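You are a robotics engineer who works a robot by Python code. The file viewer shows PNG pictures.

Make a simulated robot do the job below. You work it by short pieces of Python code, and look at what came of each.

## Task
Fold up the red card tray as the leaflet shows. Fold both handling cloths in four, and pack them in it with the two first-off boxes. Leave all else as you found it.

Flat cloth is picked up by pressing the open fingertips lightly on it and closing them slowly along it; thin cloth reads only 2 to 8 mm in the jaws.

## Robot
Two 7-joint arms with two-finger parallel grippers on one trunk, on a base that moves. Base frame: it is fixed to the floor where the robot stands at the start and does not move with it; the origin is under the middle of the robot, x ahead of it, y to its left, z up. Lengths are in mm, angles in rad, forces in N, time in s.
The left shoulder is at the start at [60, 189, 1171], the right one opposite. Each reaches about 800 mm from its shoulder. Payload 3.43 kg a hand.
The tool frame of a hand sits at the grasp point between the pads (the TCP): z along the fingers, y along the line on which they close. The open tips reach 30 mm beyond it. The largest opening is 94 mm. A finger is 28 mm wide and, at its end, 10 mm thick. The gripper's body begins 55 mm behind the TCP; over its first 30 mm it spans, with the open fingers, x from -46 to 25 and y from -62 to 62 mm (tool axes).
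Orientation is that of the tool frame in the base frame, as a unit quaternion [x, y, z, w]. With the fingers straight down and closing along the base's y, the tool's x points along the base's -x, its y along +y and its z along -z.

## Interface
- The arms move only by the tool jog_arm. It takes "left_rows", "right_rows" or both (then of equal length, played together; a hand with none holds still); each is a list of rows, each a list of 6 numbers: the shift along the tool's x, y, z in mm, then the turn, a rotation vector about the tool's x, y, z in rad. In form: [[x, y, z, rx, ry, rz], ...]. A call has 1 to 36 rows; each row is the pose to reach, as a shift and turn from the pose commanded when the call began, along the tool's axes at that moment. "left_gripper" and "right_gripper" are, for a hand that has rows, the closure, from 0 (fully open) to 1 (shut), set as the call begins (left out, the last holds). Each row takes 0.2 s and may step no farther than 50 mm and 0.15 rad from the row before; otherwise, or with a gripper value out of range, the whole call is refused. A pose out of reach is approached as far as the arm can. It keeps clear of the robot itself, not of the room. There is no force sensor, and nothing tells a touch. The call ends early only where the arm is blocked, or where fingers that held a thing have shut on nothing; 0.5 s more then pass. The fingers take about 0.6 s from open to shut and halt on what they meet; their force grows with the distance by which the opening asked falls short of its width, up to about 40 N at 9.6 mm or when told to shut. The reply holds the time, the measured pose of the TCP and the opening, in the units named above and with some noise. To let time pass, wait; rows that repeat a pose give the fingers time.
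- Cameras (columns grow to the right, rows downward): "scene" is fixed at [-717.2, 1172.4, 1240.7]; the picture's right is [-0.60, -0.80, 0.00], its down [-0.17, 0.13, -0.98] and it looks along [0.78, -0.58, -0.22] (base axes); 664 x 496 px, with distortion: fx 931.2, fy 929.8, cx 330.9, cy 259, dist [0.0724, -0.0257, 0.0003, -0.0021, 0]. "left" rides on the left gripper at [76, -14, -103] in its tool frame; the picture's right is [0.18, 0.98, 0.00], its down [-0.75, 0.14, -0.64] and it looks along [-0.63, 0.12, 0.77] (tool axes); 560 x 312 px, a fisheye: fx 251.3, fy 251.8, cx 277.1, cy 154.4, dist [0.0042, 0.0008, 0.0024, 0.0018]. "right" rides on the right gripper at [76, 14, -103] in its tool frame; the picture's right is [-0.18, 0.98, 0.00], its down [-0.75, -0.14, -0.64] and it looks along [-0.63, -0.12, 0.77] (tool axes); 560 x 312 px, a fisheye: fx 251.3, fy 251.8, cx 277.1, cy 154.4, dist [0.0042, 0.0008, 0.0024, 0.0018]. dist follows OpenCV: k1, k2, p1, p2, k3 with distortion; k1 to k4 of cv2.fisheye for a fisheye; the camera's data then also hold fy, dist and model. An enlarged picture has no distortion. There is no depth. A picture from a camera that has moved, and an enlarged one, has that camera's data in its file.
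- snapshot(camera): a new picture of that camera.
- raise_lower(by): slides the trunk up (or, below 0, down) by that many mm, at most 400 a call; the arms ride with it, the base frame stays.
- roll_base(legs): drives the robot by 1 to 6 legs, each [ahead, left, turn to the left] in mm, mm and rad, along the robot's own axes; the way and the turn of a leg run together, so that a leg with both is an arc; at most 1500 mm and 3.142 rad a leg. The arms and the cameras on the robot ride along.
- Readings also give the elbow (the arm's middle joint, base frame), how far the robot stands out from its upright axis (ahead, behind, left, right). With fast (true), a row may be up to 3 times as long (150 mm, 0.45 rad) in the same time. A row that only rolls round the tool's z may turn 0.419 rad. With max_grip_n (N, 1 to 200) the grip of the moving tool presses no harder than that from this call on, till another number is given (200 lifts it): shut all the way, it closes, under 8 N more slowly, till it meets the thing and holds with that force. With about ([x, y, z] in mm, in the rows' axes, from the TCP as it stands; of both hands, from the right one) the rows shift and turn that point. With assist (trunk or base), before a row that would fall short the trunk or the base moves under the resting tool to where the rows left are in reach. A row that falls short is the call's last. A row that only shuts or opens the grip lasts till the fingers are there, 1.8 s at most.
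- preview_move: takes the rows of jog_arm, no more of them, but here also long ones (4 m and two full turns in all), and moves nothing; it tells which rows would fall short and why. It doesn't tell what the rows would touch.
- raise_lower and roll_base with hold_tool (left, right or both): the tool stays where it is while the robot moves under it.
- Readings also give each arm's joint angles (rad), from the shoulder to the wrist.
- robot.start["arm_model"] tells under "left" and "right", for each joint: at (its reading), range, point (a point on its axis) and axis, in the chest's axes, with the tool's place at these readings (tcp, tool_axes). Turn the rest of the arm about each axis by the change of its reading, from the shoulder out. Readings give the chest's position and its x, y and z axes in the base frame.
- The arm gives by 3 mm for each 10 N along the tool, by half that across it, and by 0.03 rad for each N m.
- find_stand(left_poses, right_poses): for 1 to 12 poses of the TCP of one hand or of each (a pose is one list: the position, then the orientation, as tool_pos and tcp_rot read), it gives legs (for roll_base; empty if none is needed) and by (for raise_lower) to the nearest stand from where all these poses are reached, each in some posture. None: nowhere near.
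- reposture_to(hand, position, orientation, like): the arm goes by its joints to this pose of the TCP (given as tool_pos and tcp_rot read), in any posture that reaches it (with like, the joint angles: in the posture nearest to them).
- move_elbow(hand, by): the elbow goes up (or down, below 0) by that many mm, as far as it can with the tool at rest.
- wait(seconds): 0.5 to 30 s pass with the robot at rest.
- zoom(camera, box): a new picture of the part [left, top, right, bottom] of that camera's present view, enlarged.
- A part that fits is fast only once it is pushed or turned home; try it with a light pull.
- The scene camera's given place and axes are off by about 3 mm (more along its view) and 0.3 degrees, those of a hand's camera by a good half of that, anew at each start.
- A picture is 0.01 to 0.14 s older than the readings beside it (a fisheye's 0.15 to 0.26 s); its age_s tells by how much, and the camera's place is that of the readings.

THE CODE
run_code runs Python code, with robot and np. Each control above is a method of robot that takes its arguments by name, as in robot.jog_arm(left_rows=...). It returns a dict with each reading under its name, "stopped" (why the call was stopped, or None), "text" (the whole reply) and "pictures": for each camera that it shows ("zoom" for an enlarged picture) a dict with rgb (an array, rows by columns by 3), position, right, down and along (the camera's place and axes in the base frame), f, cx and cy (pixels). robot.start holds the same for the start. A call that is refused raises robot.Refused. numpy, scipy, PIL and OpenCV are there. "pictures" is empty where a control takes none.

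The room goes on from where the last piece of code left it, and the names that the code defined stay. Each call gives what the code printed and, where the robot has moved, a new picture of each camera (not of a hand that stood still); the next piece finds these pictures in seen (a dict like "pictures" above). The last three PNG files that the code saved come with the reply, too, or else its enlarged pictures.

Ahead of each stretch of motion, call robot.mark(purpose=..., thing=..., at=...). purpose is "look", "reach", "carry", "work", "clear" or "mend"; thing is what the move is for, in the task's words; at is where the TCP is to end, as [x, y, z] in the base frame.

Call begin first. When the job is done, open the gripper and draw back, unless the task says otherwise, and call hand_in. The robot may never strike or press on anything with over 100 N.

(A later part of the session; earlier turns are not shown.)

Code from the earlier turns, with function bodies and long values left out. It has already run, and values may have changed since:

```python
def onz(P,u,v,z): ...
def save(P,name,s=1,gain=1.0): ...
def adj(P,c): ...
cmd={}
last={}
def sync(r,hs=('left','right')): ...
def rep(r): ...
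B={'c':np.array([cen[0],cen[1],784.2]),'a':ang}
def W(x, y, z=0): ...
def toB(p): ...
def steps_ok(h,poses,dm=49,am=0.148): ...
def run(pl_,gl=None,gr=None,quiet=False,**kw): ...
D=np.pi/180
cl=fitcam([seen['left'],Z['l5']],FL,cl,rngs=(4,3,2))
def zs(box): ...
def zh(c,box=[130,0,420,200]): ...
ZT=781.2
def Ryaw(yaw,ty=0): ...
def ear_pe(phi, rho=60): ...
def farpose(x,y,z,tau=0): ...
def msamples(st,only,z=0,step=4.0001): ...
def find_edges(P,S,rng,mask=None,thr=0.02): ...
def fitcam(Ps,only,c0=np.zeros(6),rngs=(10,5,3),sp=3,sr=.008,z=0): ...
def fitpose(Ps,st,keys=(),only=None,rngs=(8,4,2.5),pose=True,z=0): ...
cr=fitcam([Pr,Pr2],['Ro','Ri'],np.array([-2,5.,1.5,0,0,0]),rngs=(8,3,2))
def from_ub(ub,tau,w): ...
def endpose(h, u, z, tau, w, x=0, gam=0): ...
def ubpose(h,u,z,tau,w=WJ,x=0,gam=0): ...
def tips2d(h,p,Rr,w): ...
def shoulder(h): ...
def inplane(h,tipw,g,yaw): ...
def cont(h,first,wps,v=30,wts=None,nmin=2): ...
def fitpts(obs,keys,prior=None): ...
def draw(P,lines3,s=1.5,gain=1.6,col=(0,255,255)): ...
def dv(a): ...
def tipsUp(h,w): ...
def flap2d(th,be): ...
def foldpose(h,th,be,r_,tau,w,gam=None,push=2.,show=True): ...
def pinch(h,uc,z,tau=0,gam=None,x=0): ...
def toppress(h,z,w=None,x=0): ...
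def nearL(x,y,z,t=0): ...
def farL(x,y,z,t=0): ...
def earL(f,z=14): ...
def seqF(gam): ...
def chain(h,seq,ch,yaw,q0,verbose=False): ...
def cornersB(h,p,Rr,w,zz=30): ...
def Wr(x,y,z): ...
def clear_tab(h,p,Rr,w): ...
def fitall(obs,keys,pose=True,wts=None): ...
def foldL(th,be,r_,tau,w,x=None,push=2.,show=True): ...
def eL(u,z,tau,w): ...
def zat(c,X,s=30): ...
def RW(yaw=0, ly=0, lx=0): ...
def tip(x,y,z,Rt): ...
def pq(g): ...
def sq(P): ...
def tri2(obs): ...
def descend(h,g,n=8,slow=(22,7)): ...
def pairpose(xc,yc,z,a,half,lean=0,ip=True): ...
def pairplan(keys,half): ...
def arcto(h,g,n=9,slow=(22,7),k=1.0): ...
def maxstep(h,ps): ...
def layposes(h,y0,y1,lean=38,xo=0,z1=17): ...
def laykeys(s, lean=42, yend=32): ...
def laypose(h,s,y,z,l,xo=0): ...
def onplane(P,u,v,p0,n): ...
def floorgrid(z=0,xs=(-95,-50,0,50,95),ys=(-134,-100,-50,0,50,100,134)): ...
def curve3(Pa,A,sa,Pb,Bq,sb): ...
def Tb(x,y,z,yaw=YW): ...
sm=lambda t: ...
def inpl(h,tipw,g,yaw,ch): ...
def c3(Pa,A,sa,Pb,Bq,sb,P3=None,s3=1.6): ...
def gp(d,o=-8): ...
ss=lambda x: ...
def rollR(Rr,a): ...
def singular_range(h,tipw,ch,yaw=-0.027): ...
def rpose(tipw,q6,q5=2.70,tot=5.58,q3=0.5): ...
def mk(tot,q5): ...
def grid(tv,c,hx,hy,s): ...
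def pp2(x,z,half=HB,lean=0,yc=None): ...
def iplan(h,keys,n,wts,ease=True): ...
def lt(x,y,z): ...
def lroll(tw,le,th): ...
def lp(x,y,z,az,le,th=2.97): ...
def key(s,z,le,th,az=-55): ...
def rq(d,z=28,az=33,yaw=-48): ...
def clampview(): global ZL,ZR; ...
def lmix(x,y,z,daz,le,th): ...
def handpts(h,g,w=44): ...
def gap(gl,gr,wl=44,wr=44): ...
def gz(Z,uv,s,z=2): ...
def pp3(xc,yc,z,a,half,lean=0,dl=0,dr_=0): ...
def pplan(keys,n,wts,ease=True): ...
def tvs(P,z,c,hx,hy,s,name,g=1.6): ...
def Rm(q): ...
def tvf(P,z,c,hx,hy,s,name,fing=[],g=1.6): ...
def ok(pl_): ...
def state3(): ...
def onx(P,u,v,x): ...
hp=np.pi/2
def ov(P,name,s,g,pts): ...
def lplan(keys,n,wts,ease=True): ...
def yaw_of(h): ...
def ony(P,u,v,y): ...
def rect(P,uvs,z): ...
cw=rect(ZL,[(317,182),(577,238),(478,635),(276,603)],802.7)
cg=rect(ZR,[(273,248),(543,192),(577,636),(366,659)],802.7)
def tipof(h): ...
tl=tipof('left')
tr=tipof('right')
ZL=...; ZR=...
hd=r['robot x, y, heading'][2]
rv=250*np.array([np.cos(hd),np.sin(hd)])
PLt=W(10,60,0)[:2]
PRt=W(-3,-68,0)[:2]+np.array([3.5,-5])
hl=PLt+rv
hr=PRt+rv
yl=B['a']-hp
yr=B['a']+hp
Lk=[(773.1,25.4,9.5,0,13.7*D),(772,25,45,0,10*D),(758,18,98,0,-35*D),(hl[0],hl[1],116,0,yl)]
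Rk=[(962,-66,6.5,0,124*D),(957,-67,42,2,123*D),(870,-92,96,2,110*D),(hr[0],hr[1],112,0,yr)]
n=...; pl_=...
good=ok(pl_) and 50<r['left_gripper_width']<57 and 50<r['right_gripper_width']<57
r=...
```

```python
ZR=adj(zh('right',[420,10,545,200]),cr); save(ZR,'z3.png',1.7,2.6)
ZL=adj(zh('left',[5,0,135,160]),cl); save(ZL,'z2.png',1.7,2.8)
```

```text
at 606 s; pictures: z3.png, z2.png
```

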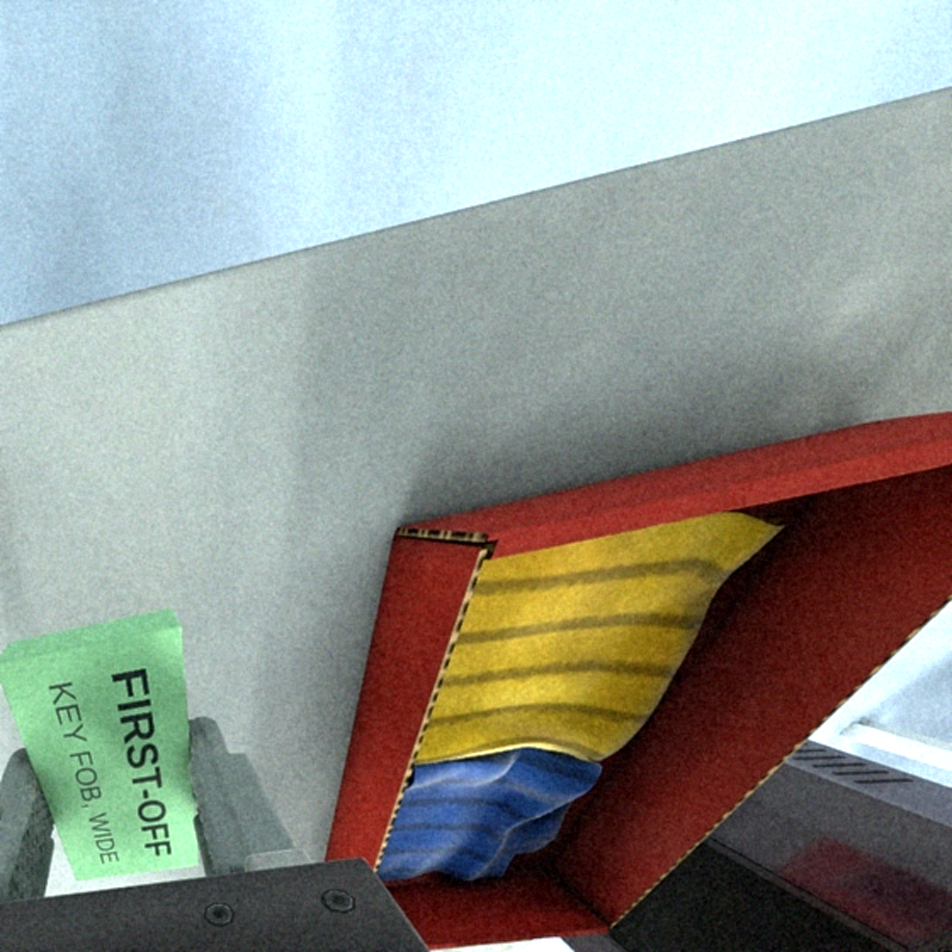

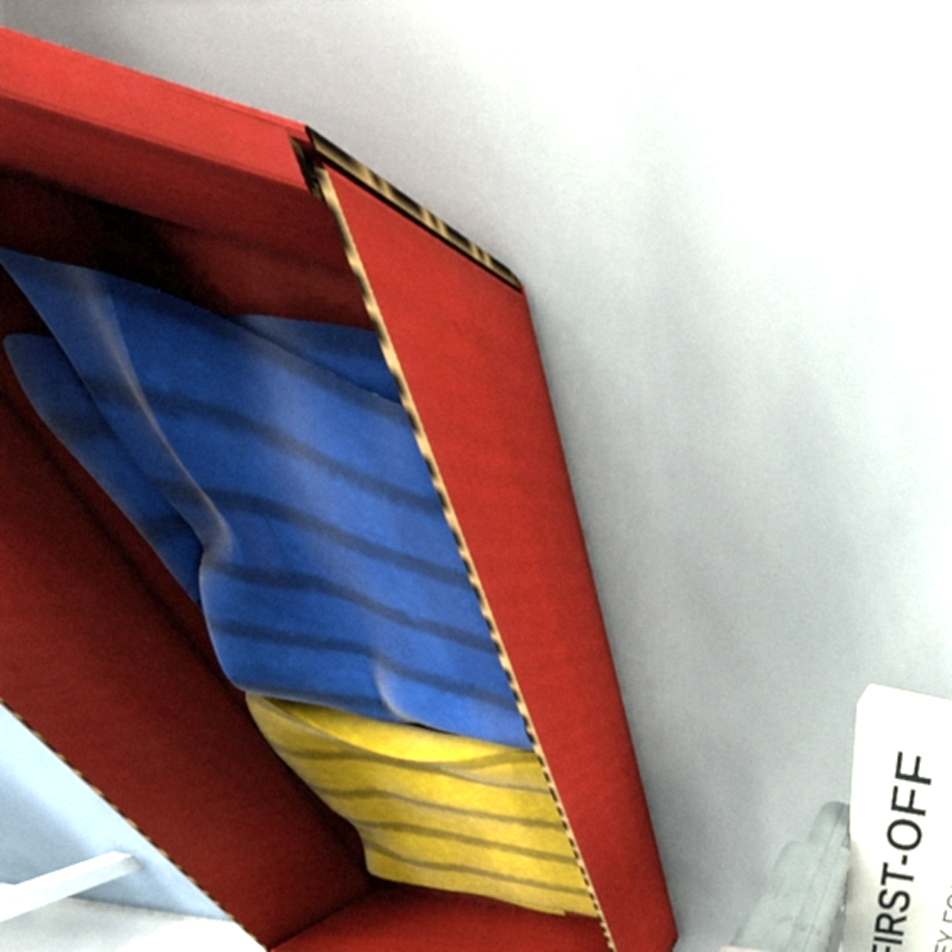

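```python
r=robot.roll_base(legs=[[-250,0,0]]); sync(r); last['r']=r; rep(r); print(r['robot x, y, heading'],r['chest position'])
for h in('left','right'): print(h,np.round(toB(tipof(h)),1),yaw_of(h))
ZL=adj(zh('left',[130,0,430,200]),cl); ZR=adj(zh('right',[130,0,430,200]),cr)
pts=[W(sx*95,sy*134,z) for sx in(1,-1) for sy in(1,-1) for z in(0,63)]
ov(ZL,'z2.png',1.6,1.8,pts); ov(ZR,'z3.png',1.6,1.8,pts)
Z=zs([350,185,560,342]); save(Z,'z1.png',1.5,1.8)
```

```text
t=608.6 stopped=None
 left p=[487.1  16.1 927.8] w=54.0 q=[-0.72  0.64  0.5   1.43  0.    0.58 -0.71] dp=[0. 0. 0.] dr=[0. 0. 0.]
 right p=[ 489.6 -116.9  924.4] w=54.0 q=[ 0.12  0.49  0.47  1.9  -0.01  0.28 -1.81] dp=[0. 0. 0.] dr=[0. 0. 0.]
[108.1, 123.4, -0.033] [107.8, 124.4, 1177.0]
left [  4.   60.6 113.6] -1.4675618523037404
right [ -6.4 -72.  110.2] 1.668382356629536
at 609 s; pictures: scene, right, left, z2.png, z3.png, z1.png
```

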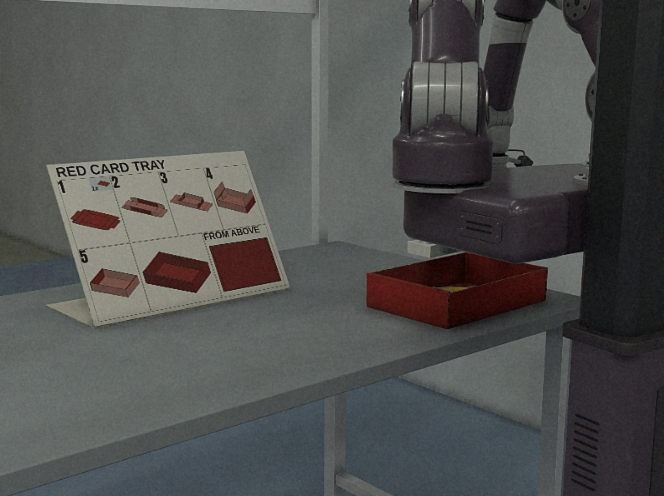

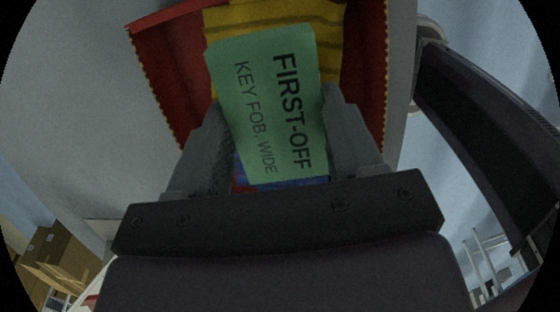

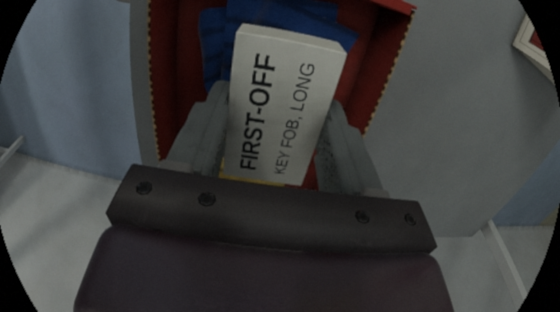

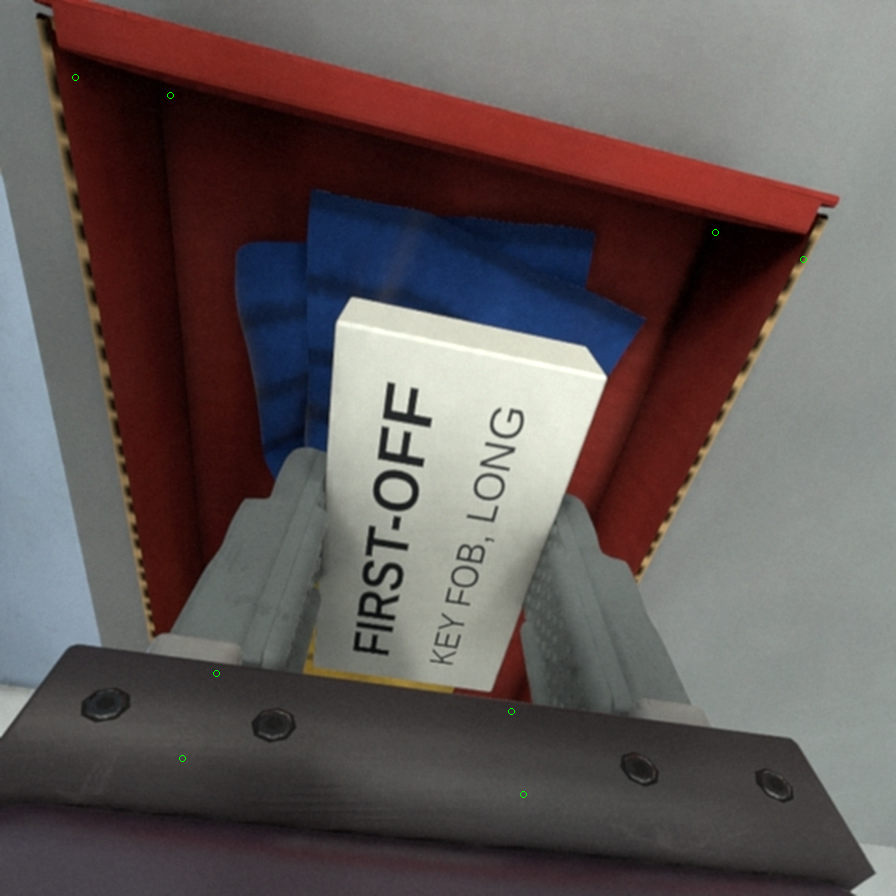

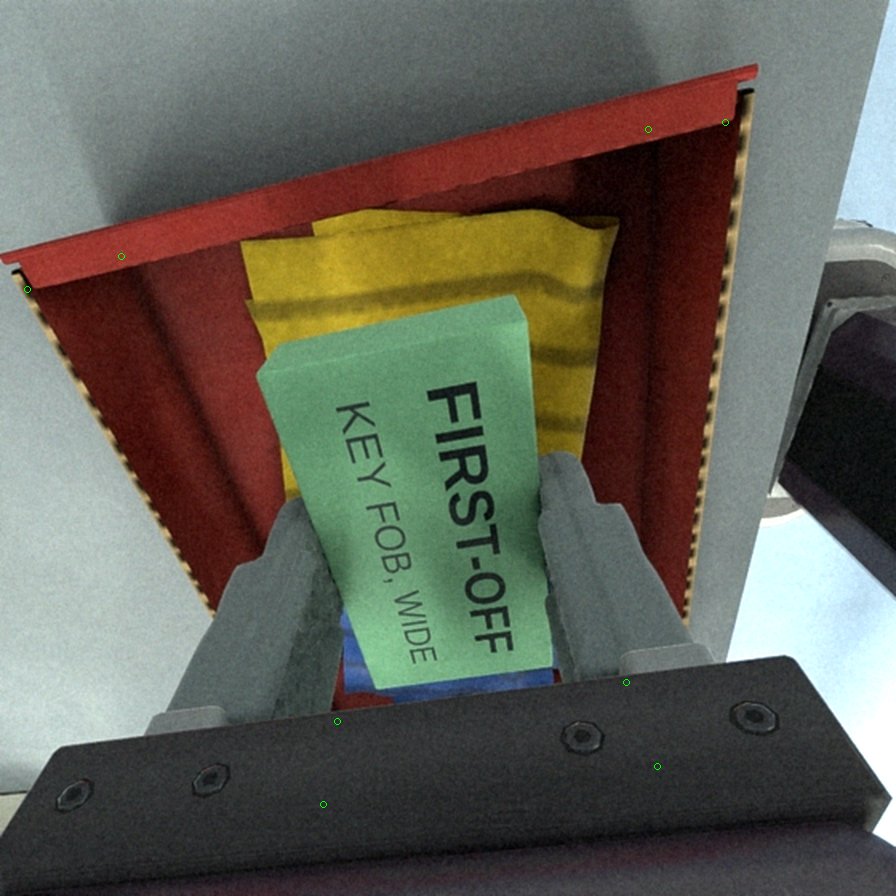

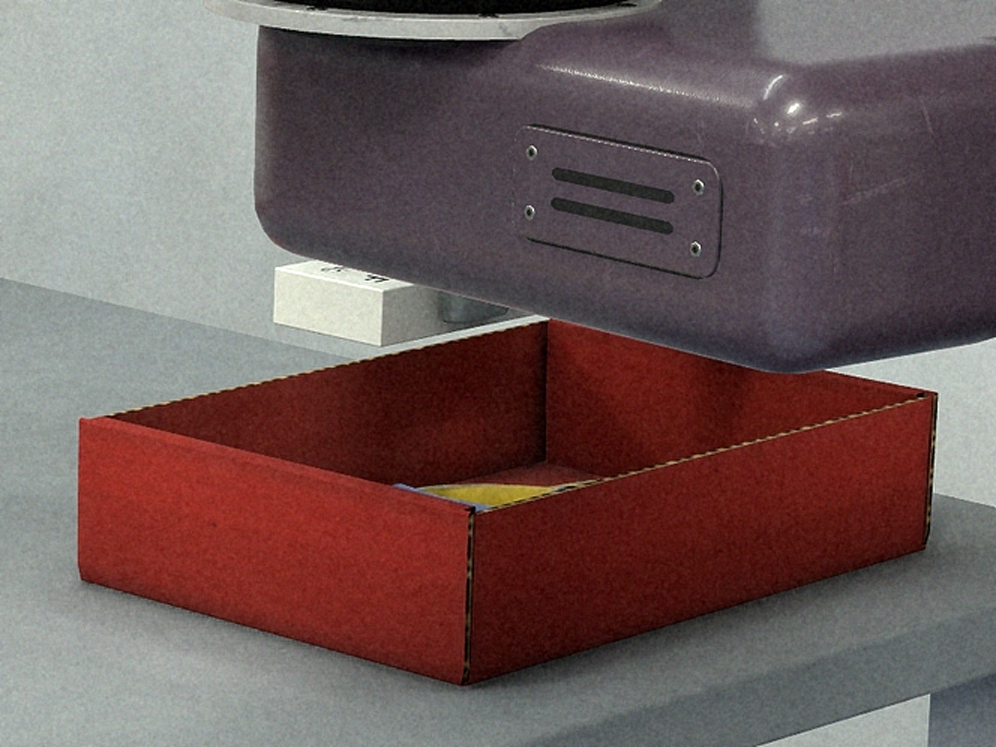

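```python
tl=tipof('left'); tr=tipof('right'); PLt=W(11,59,0)[:2]; PRt=W(-3,-73,0)[:2]
Lk=[(tl[0],tl[1],tl[2]-ZT,0,yaw_of('left')),(*PLt,62,0,yl),(*PLt,18.5,0,yl)]
Rk=[(tr[0],tr[1],tr[2]-ZT,0,yaw_of('right')),(*PRt,59,0,yr),(*PRt,16,0,yr)]
pl_={'left':iplan('left',Lk,10,[1,1.3]),'right':iplan('right',Rk,10,[1,1.3])}
print([round(gap(a,b,66,66)) for a,b in zip(pl_['left'],pl_['right'])])
if ok(pl_):
    r=run(pl_)
    ZL=adj(zh('left',[100,0,460,200]),cl); ZR=adj(zh('right',[100,0,460,200]),cr); save(ZL,'z2.png',1.6,1.9); save(ZR,'z3.png',1.6,1.9)
    Z=zs([350,215,560,342]); save(Z,'z1.png',1.5,1.8)
```

```text
[37, 37, 37, 37, 37, 37, 37, 37, 37, 37]
preview: every row is in reach [True, True]
t=611.0 stopped=None
 left p=[494.6  16.  830.8] w=54.4 q=[-0.71  0.9   0.52  1.26  0.    0.46 -0.74] dp=[0.4 0.9 1.1] dr=[ 0.001  0.004 -0.005]
 right p=[ 493.4 -117.6  827.3] w=54.0 q=[ 0.12  0.76  0.55  1.72  0.    0.11 -1.83] dp=[ 0.3 -0.   0.1] dr=[0.003 0.    0.   ]
left joints allow a turn about the tool's z of: [2.269, -3.665] right joints allow a turn about the tool's z of: [4.712, -1.222]
at 611 s; pictures: scene, right, left, z2.png, z3.png, z1.png
```

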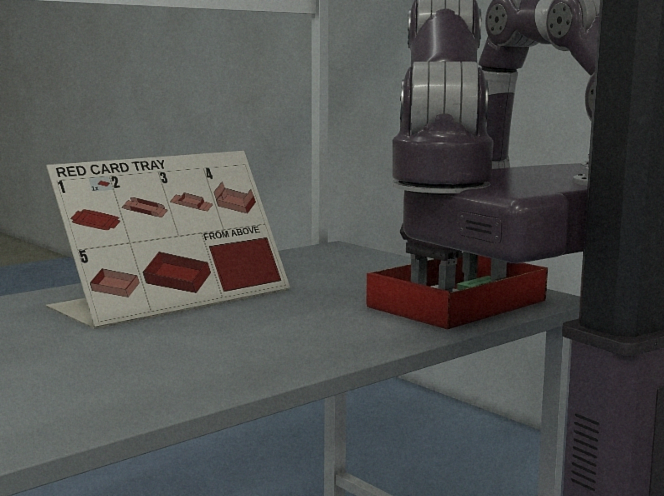

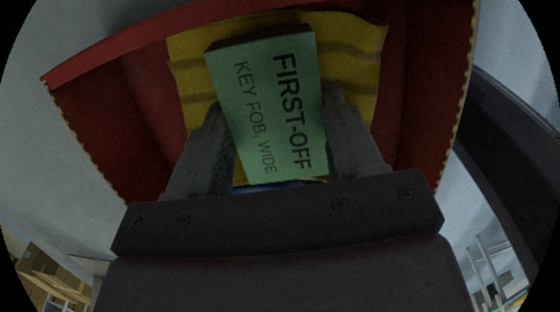

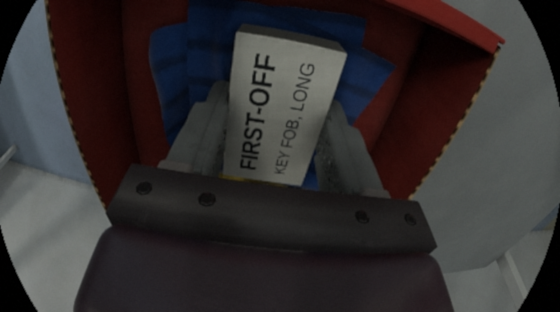

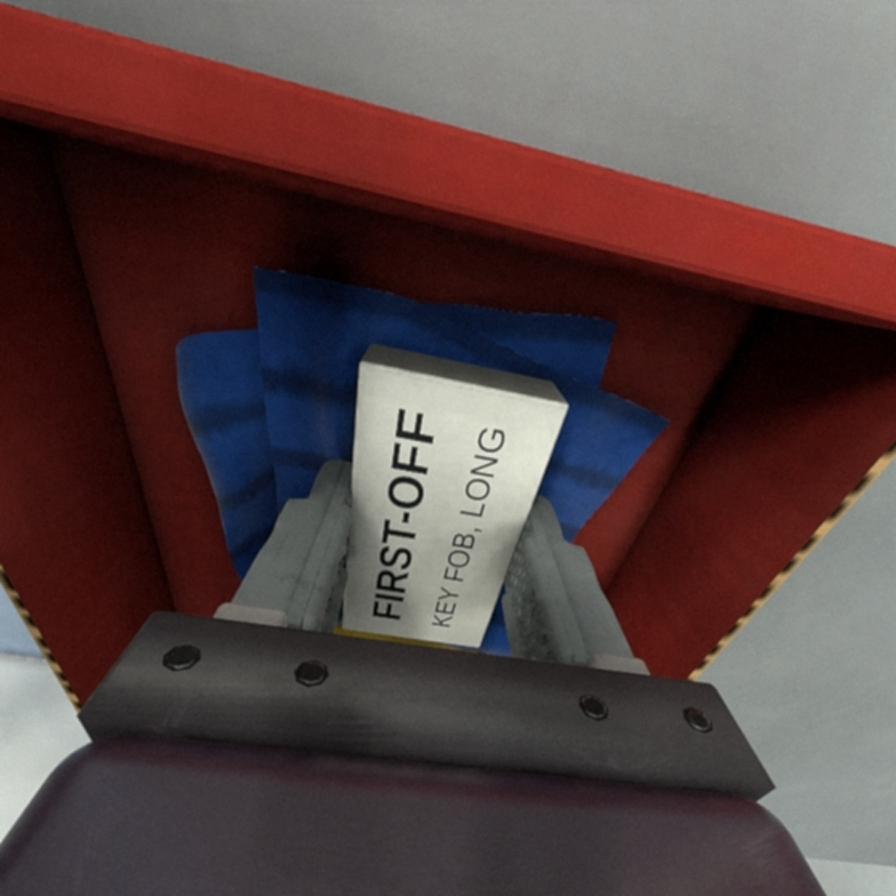

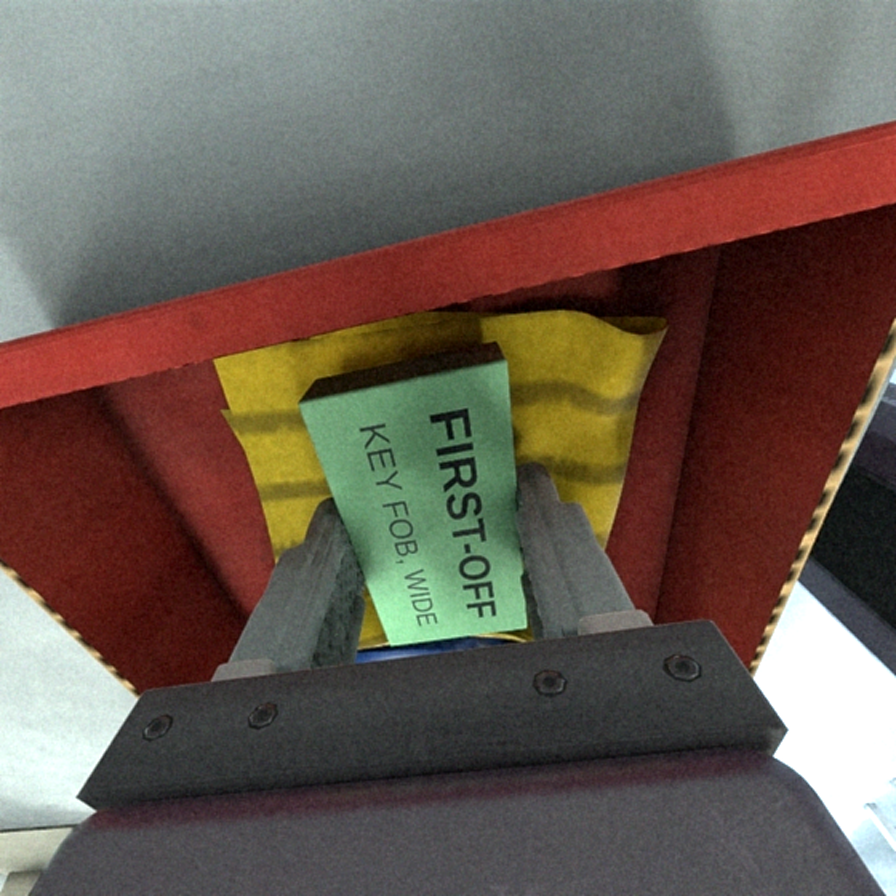

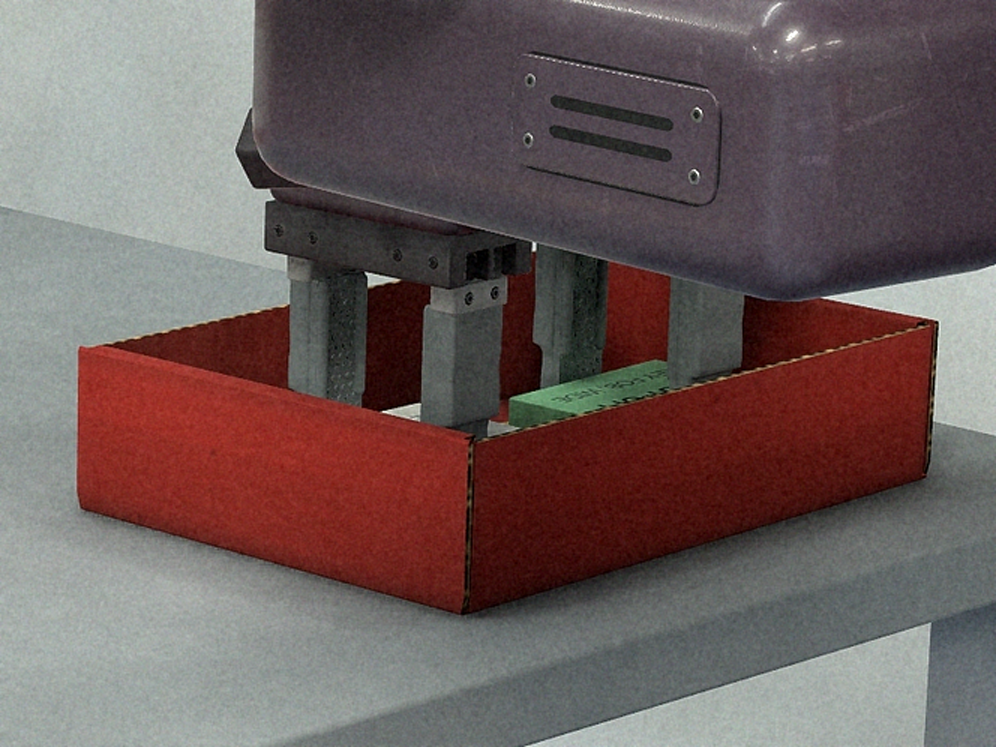

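```python
for uv in[(668,423),(613,322),(254,267),(180,340)]: print('blue',np.round(toB(onz(ZL,uv[0]/1.6,uv[1]/1.6,784.2+5)),0))
for uv in[(215,358),(220,410),(668,320)]: print('yellow',np.round(toB(onz(ZR,uv[0]/1.6,uv[1]/1.6,784.2+5)),0))
Lk=[(*PLt,18.5,0,yl),(*PLt,60,0,yl),(PLt[0]-2,PLt[1]+8,125,0,yl),(PLt[0]-6,PLt[1]+34,195,0,yl)]
Rk=[(*PRt,16,0,yr),(*PRt,58,0,yr),(PRt[0]+1,PRt[1]-6,123,0,yr),(PRt[0]+2,PRt[1]-26,193,0,yr)]
pl_={'left':[cmd['left']]*2+iplan('left',Lk,9,[1,1,1]),'right':[cmd['right']]*2+iplan('right',Rk,9,[1,1,1])}
if ok(pl_):
    robot.mark(purpose='clear',thing='the two first-off boxes',at=[float(v) for v in pl_['left'][-1][0]])
    r=run(pl_,gl=1-72/94,gr=1-72/94,max_grip_n=20)
    ZL=adj(zh('left',[140,0,420,170]),cl); ZR=adj(zh('right',[140,0,420,170]),cr); save(ZL,'z2.png',1.7,1.9); save(ZR,'z3.png',1.7,1.9)
    Z=zs([350,215,560,342]); save(Z,'z1.png',1.5,1.8)
```

```text
blue [ 81. 103.   5.]
blue [ 51. 126.   5.]
blue [-48. 120.   5.]
blue [-71.  99.   5.]
yellow [  49. -127.    5.]
yellow [  55. -113.    5.]
yellow [ -82. -112.    5.]
preview: every row is in reach [True, True]
t=613.9 stopped=None
 left p=[ 488.5   49.7 1006.4] w=72.0 q=[-0.66  0.41  0.47  1.57  0.    0.69 -0.79] dp=[0.3 0.6 0.2] dr=[-0.003 -0.    -0.005]
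 right p=[ 495.7 -143.7 1004.5] w=72.0 q=[ 0.19  0.32  0.37  1.92 -0.01  0.52 -1.89] dp=[ 0.6 -0.1  0.3] dr=[-0.004  0.001  0.   ]
left joints allow a turn about the tool's z of: [2.094, -3.665] right joints allow a turn about the tool's z of: [4.887, -1.047]
at 614 s; pictures: scene, right, left, z2.png, z3.png, z1.png
```

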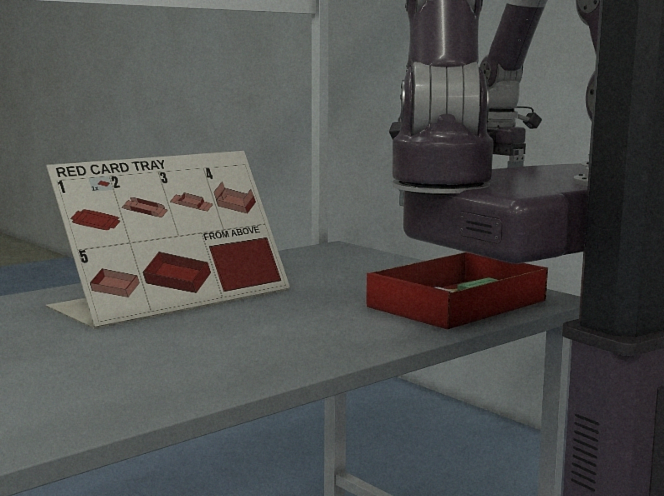

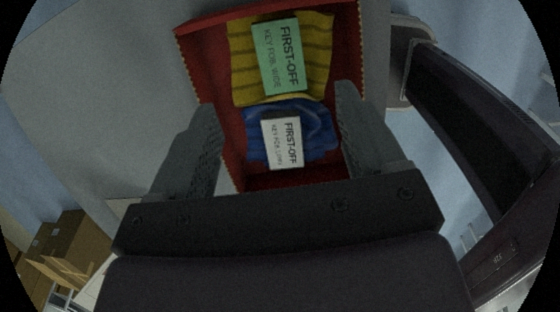

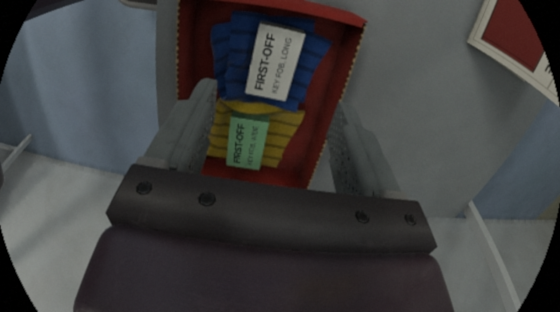

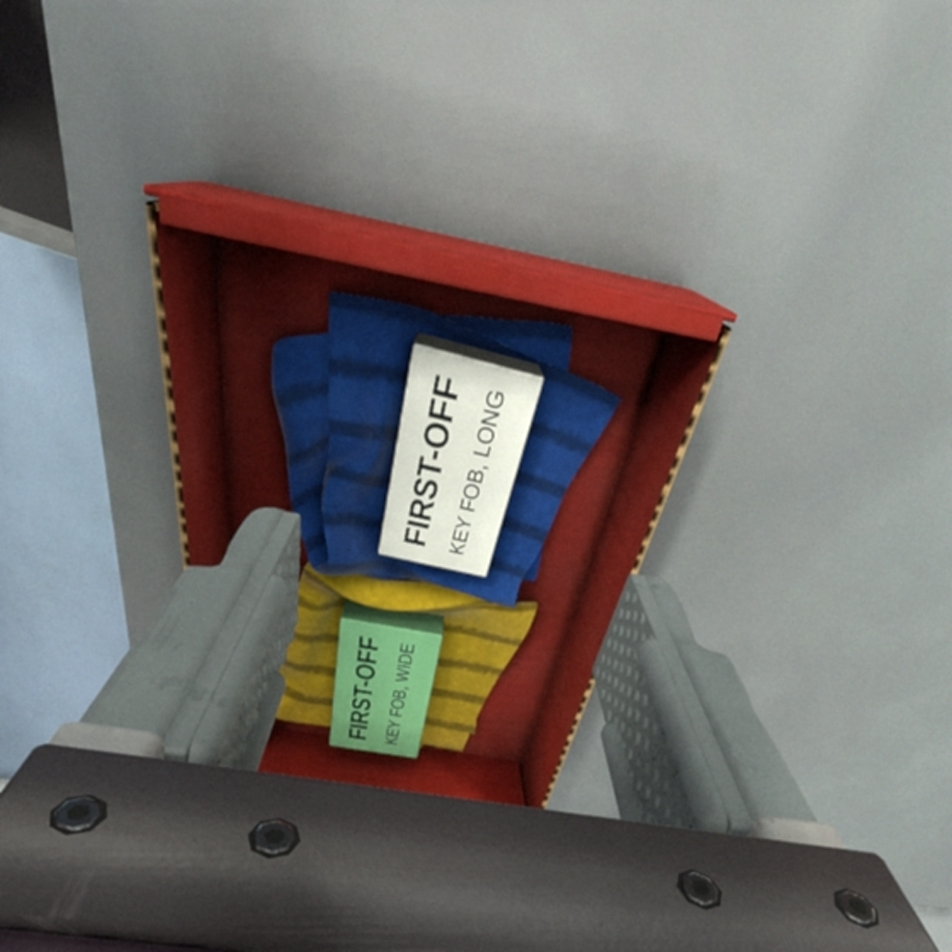

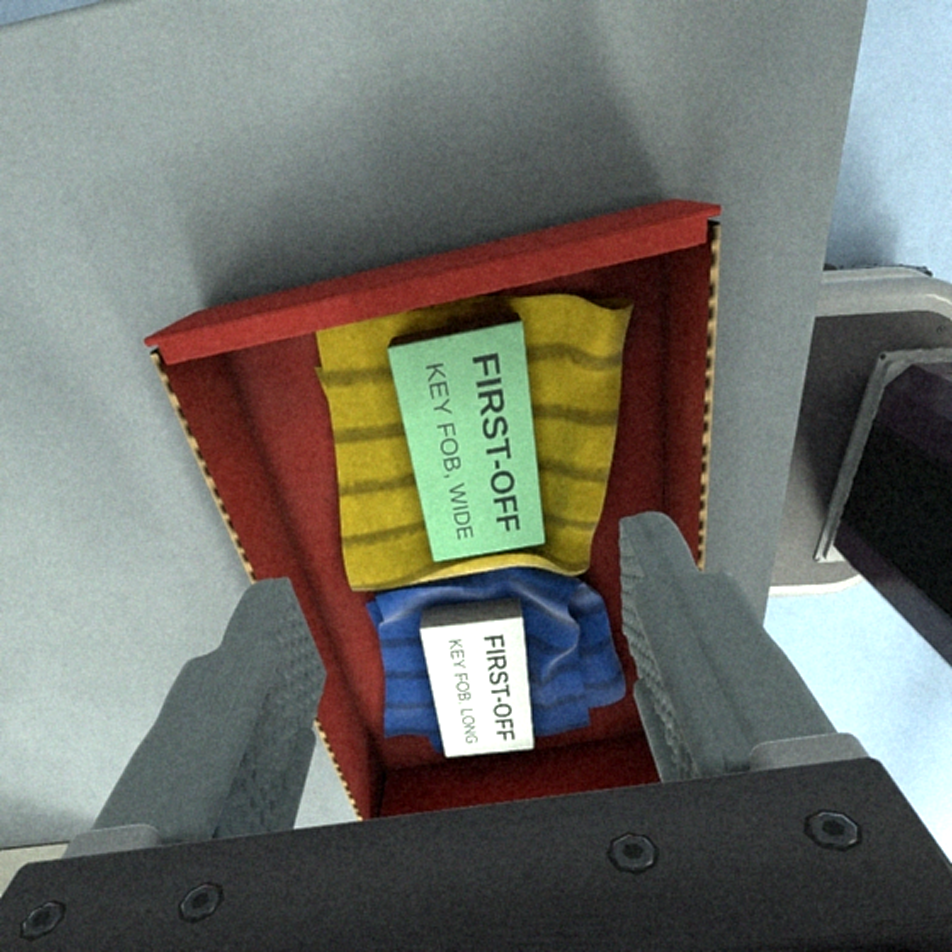

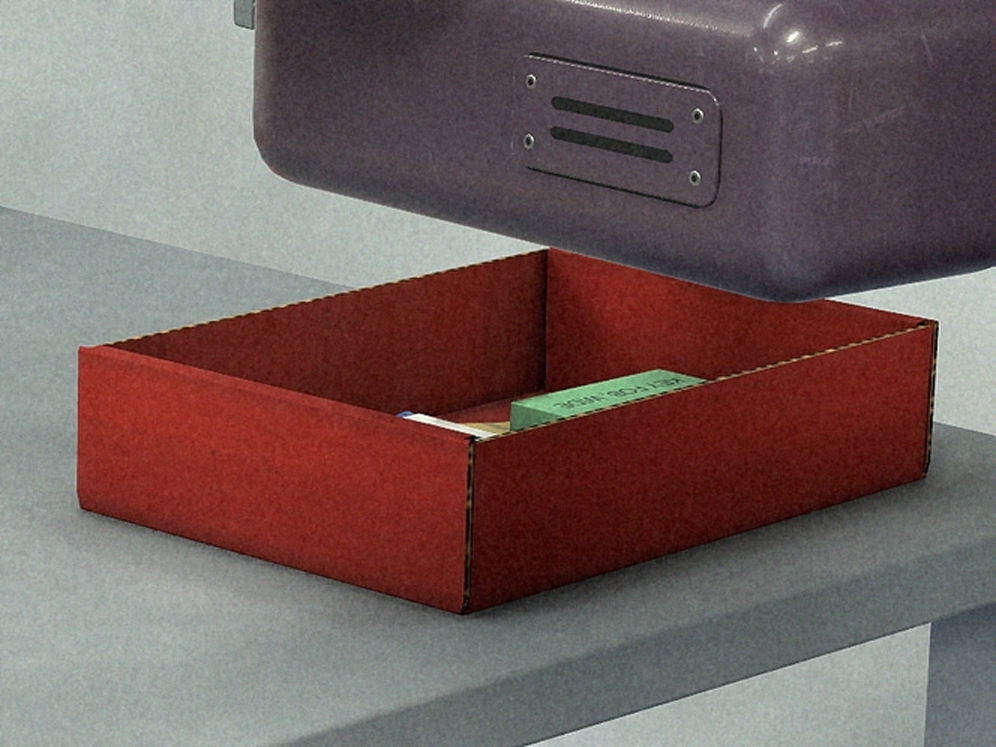

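```python
from PIL import Image
for c in ("scene","left","right"):
    r = robot.snapshot(camera=c)
    p = r["pictures"][c]
    im = Image.fromarray(p["rgb"])
    im = im.resize((im.width*2, im.height*2), Image.LANCZOS)
    im.save(f"/tmp/final_{c}.png")
print(r["text"][:1500])
```

```text
taken
at 614 s; pictures: final_scene.png, final_left.png, final_right.png
```

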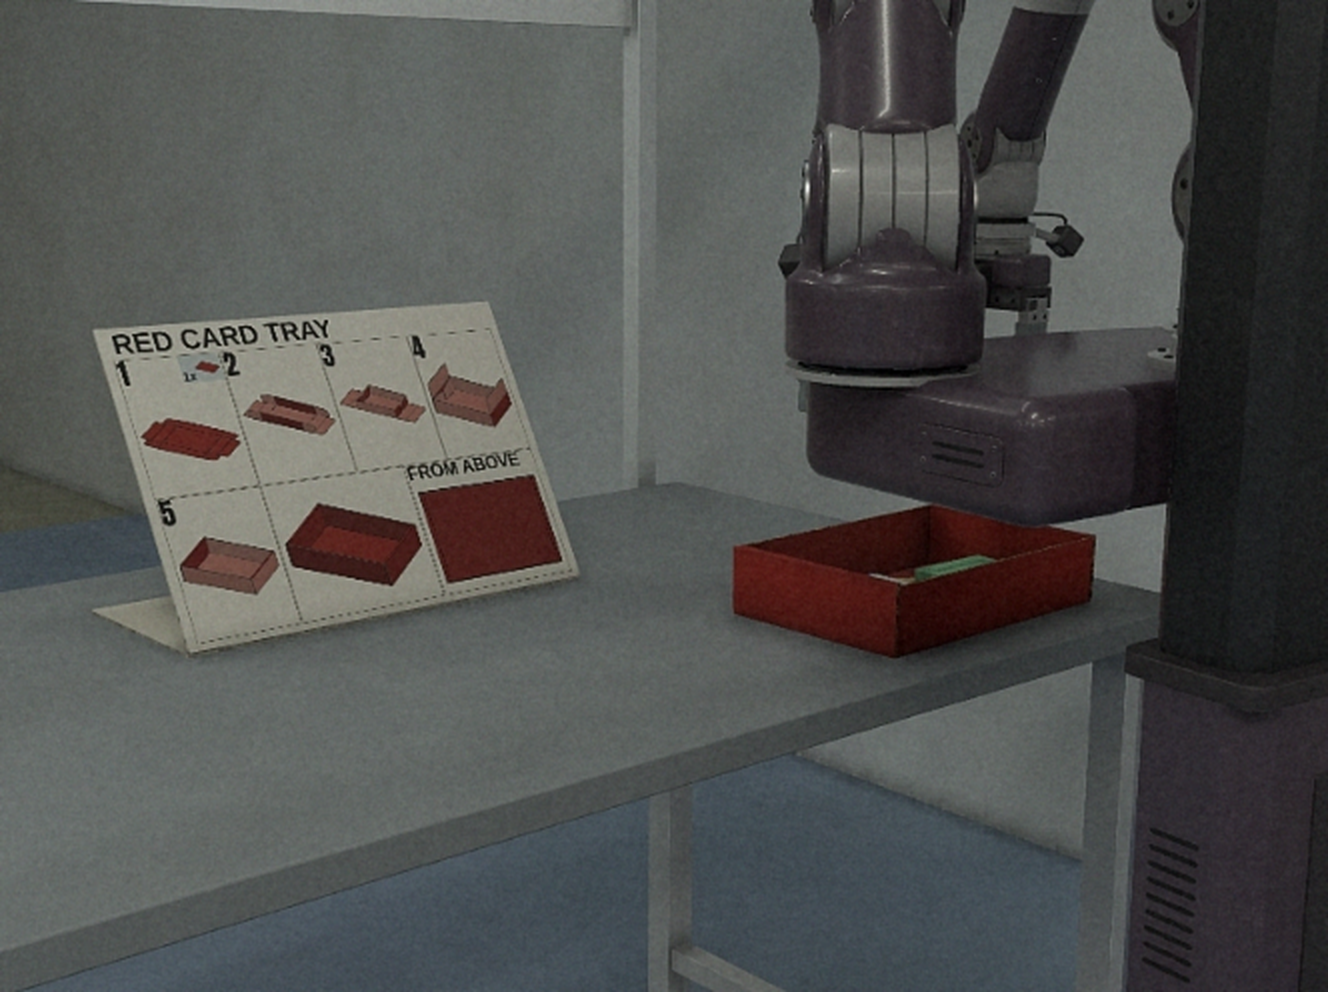

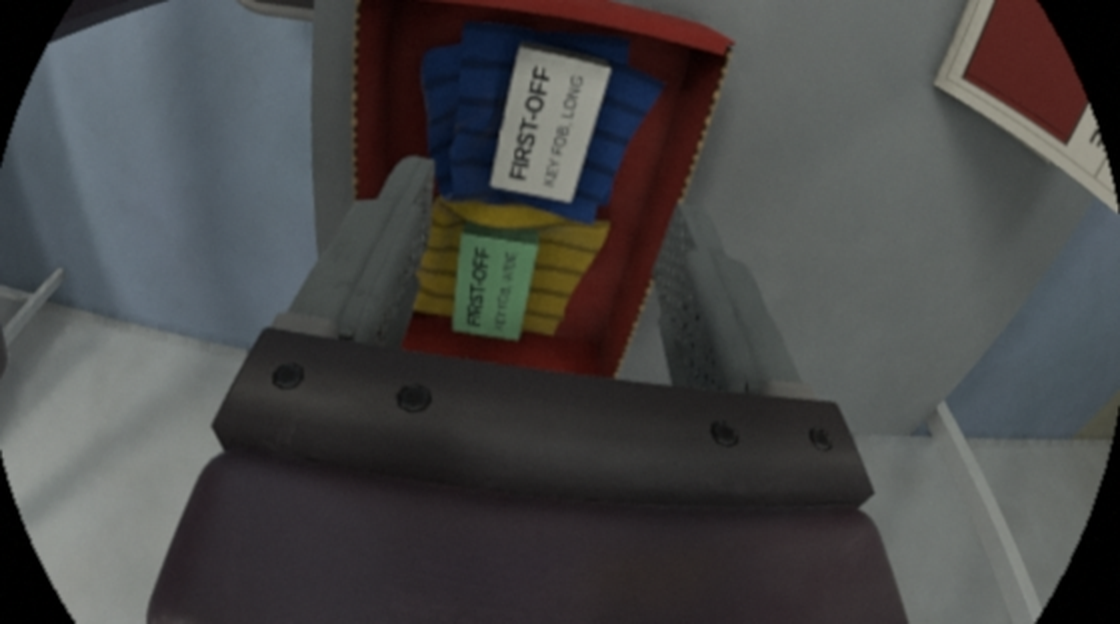

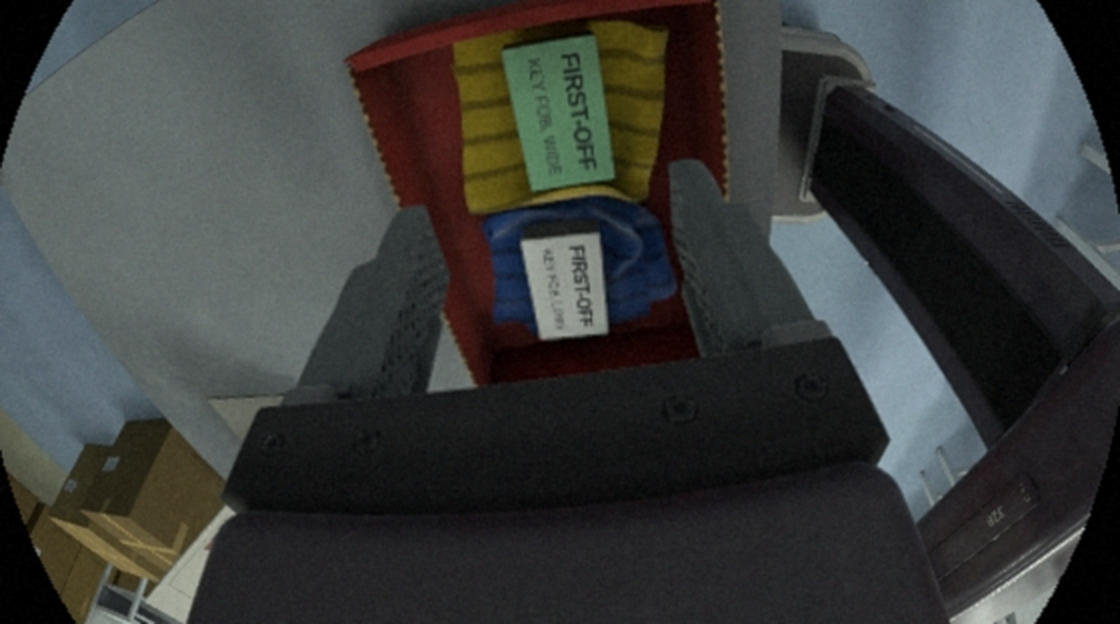

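Request:
hand_in()

```text
Handed in.
```

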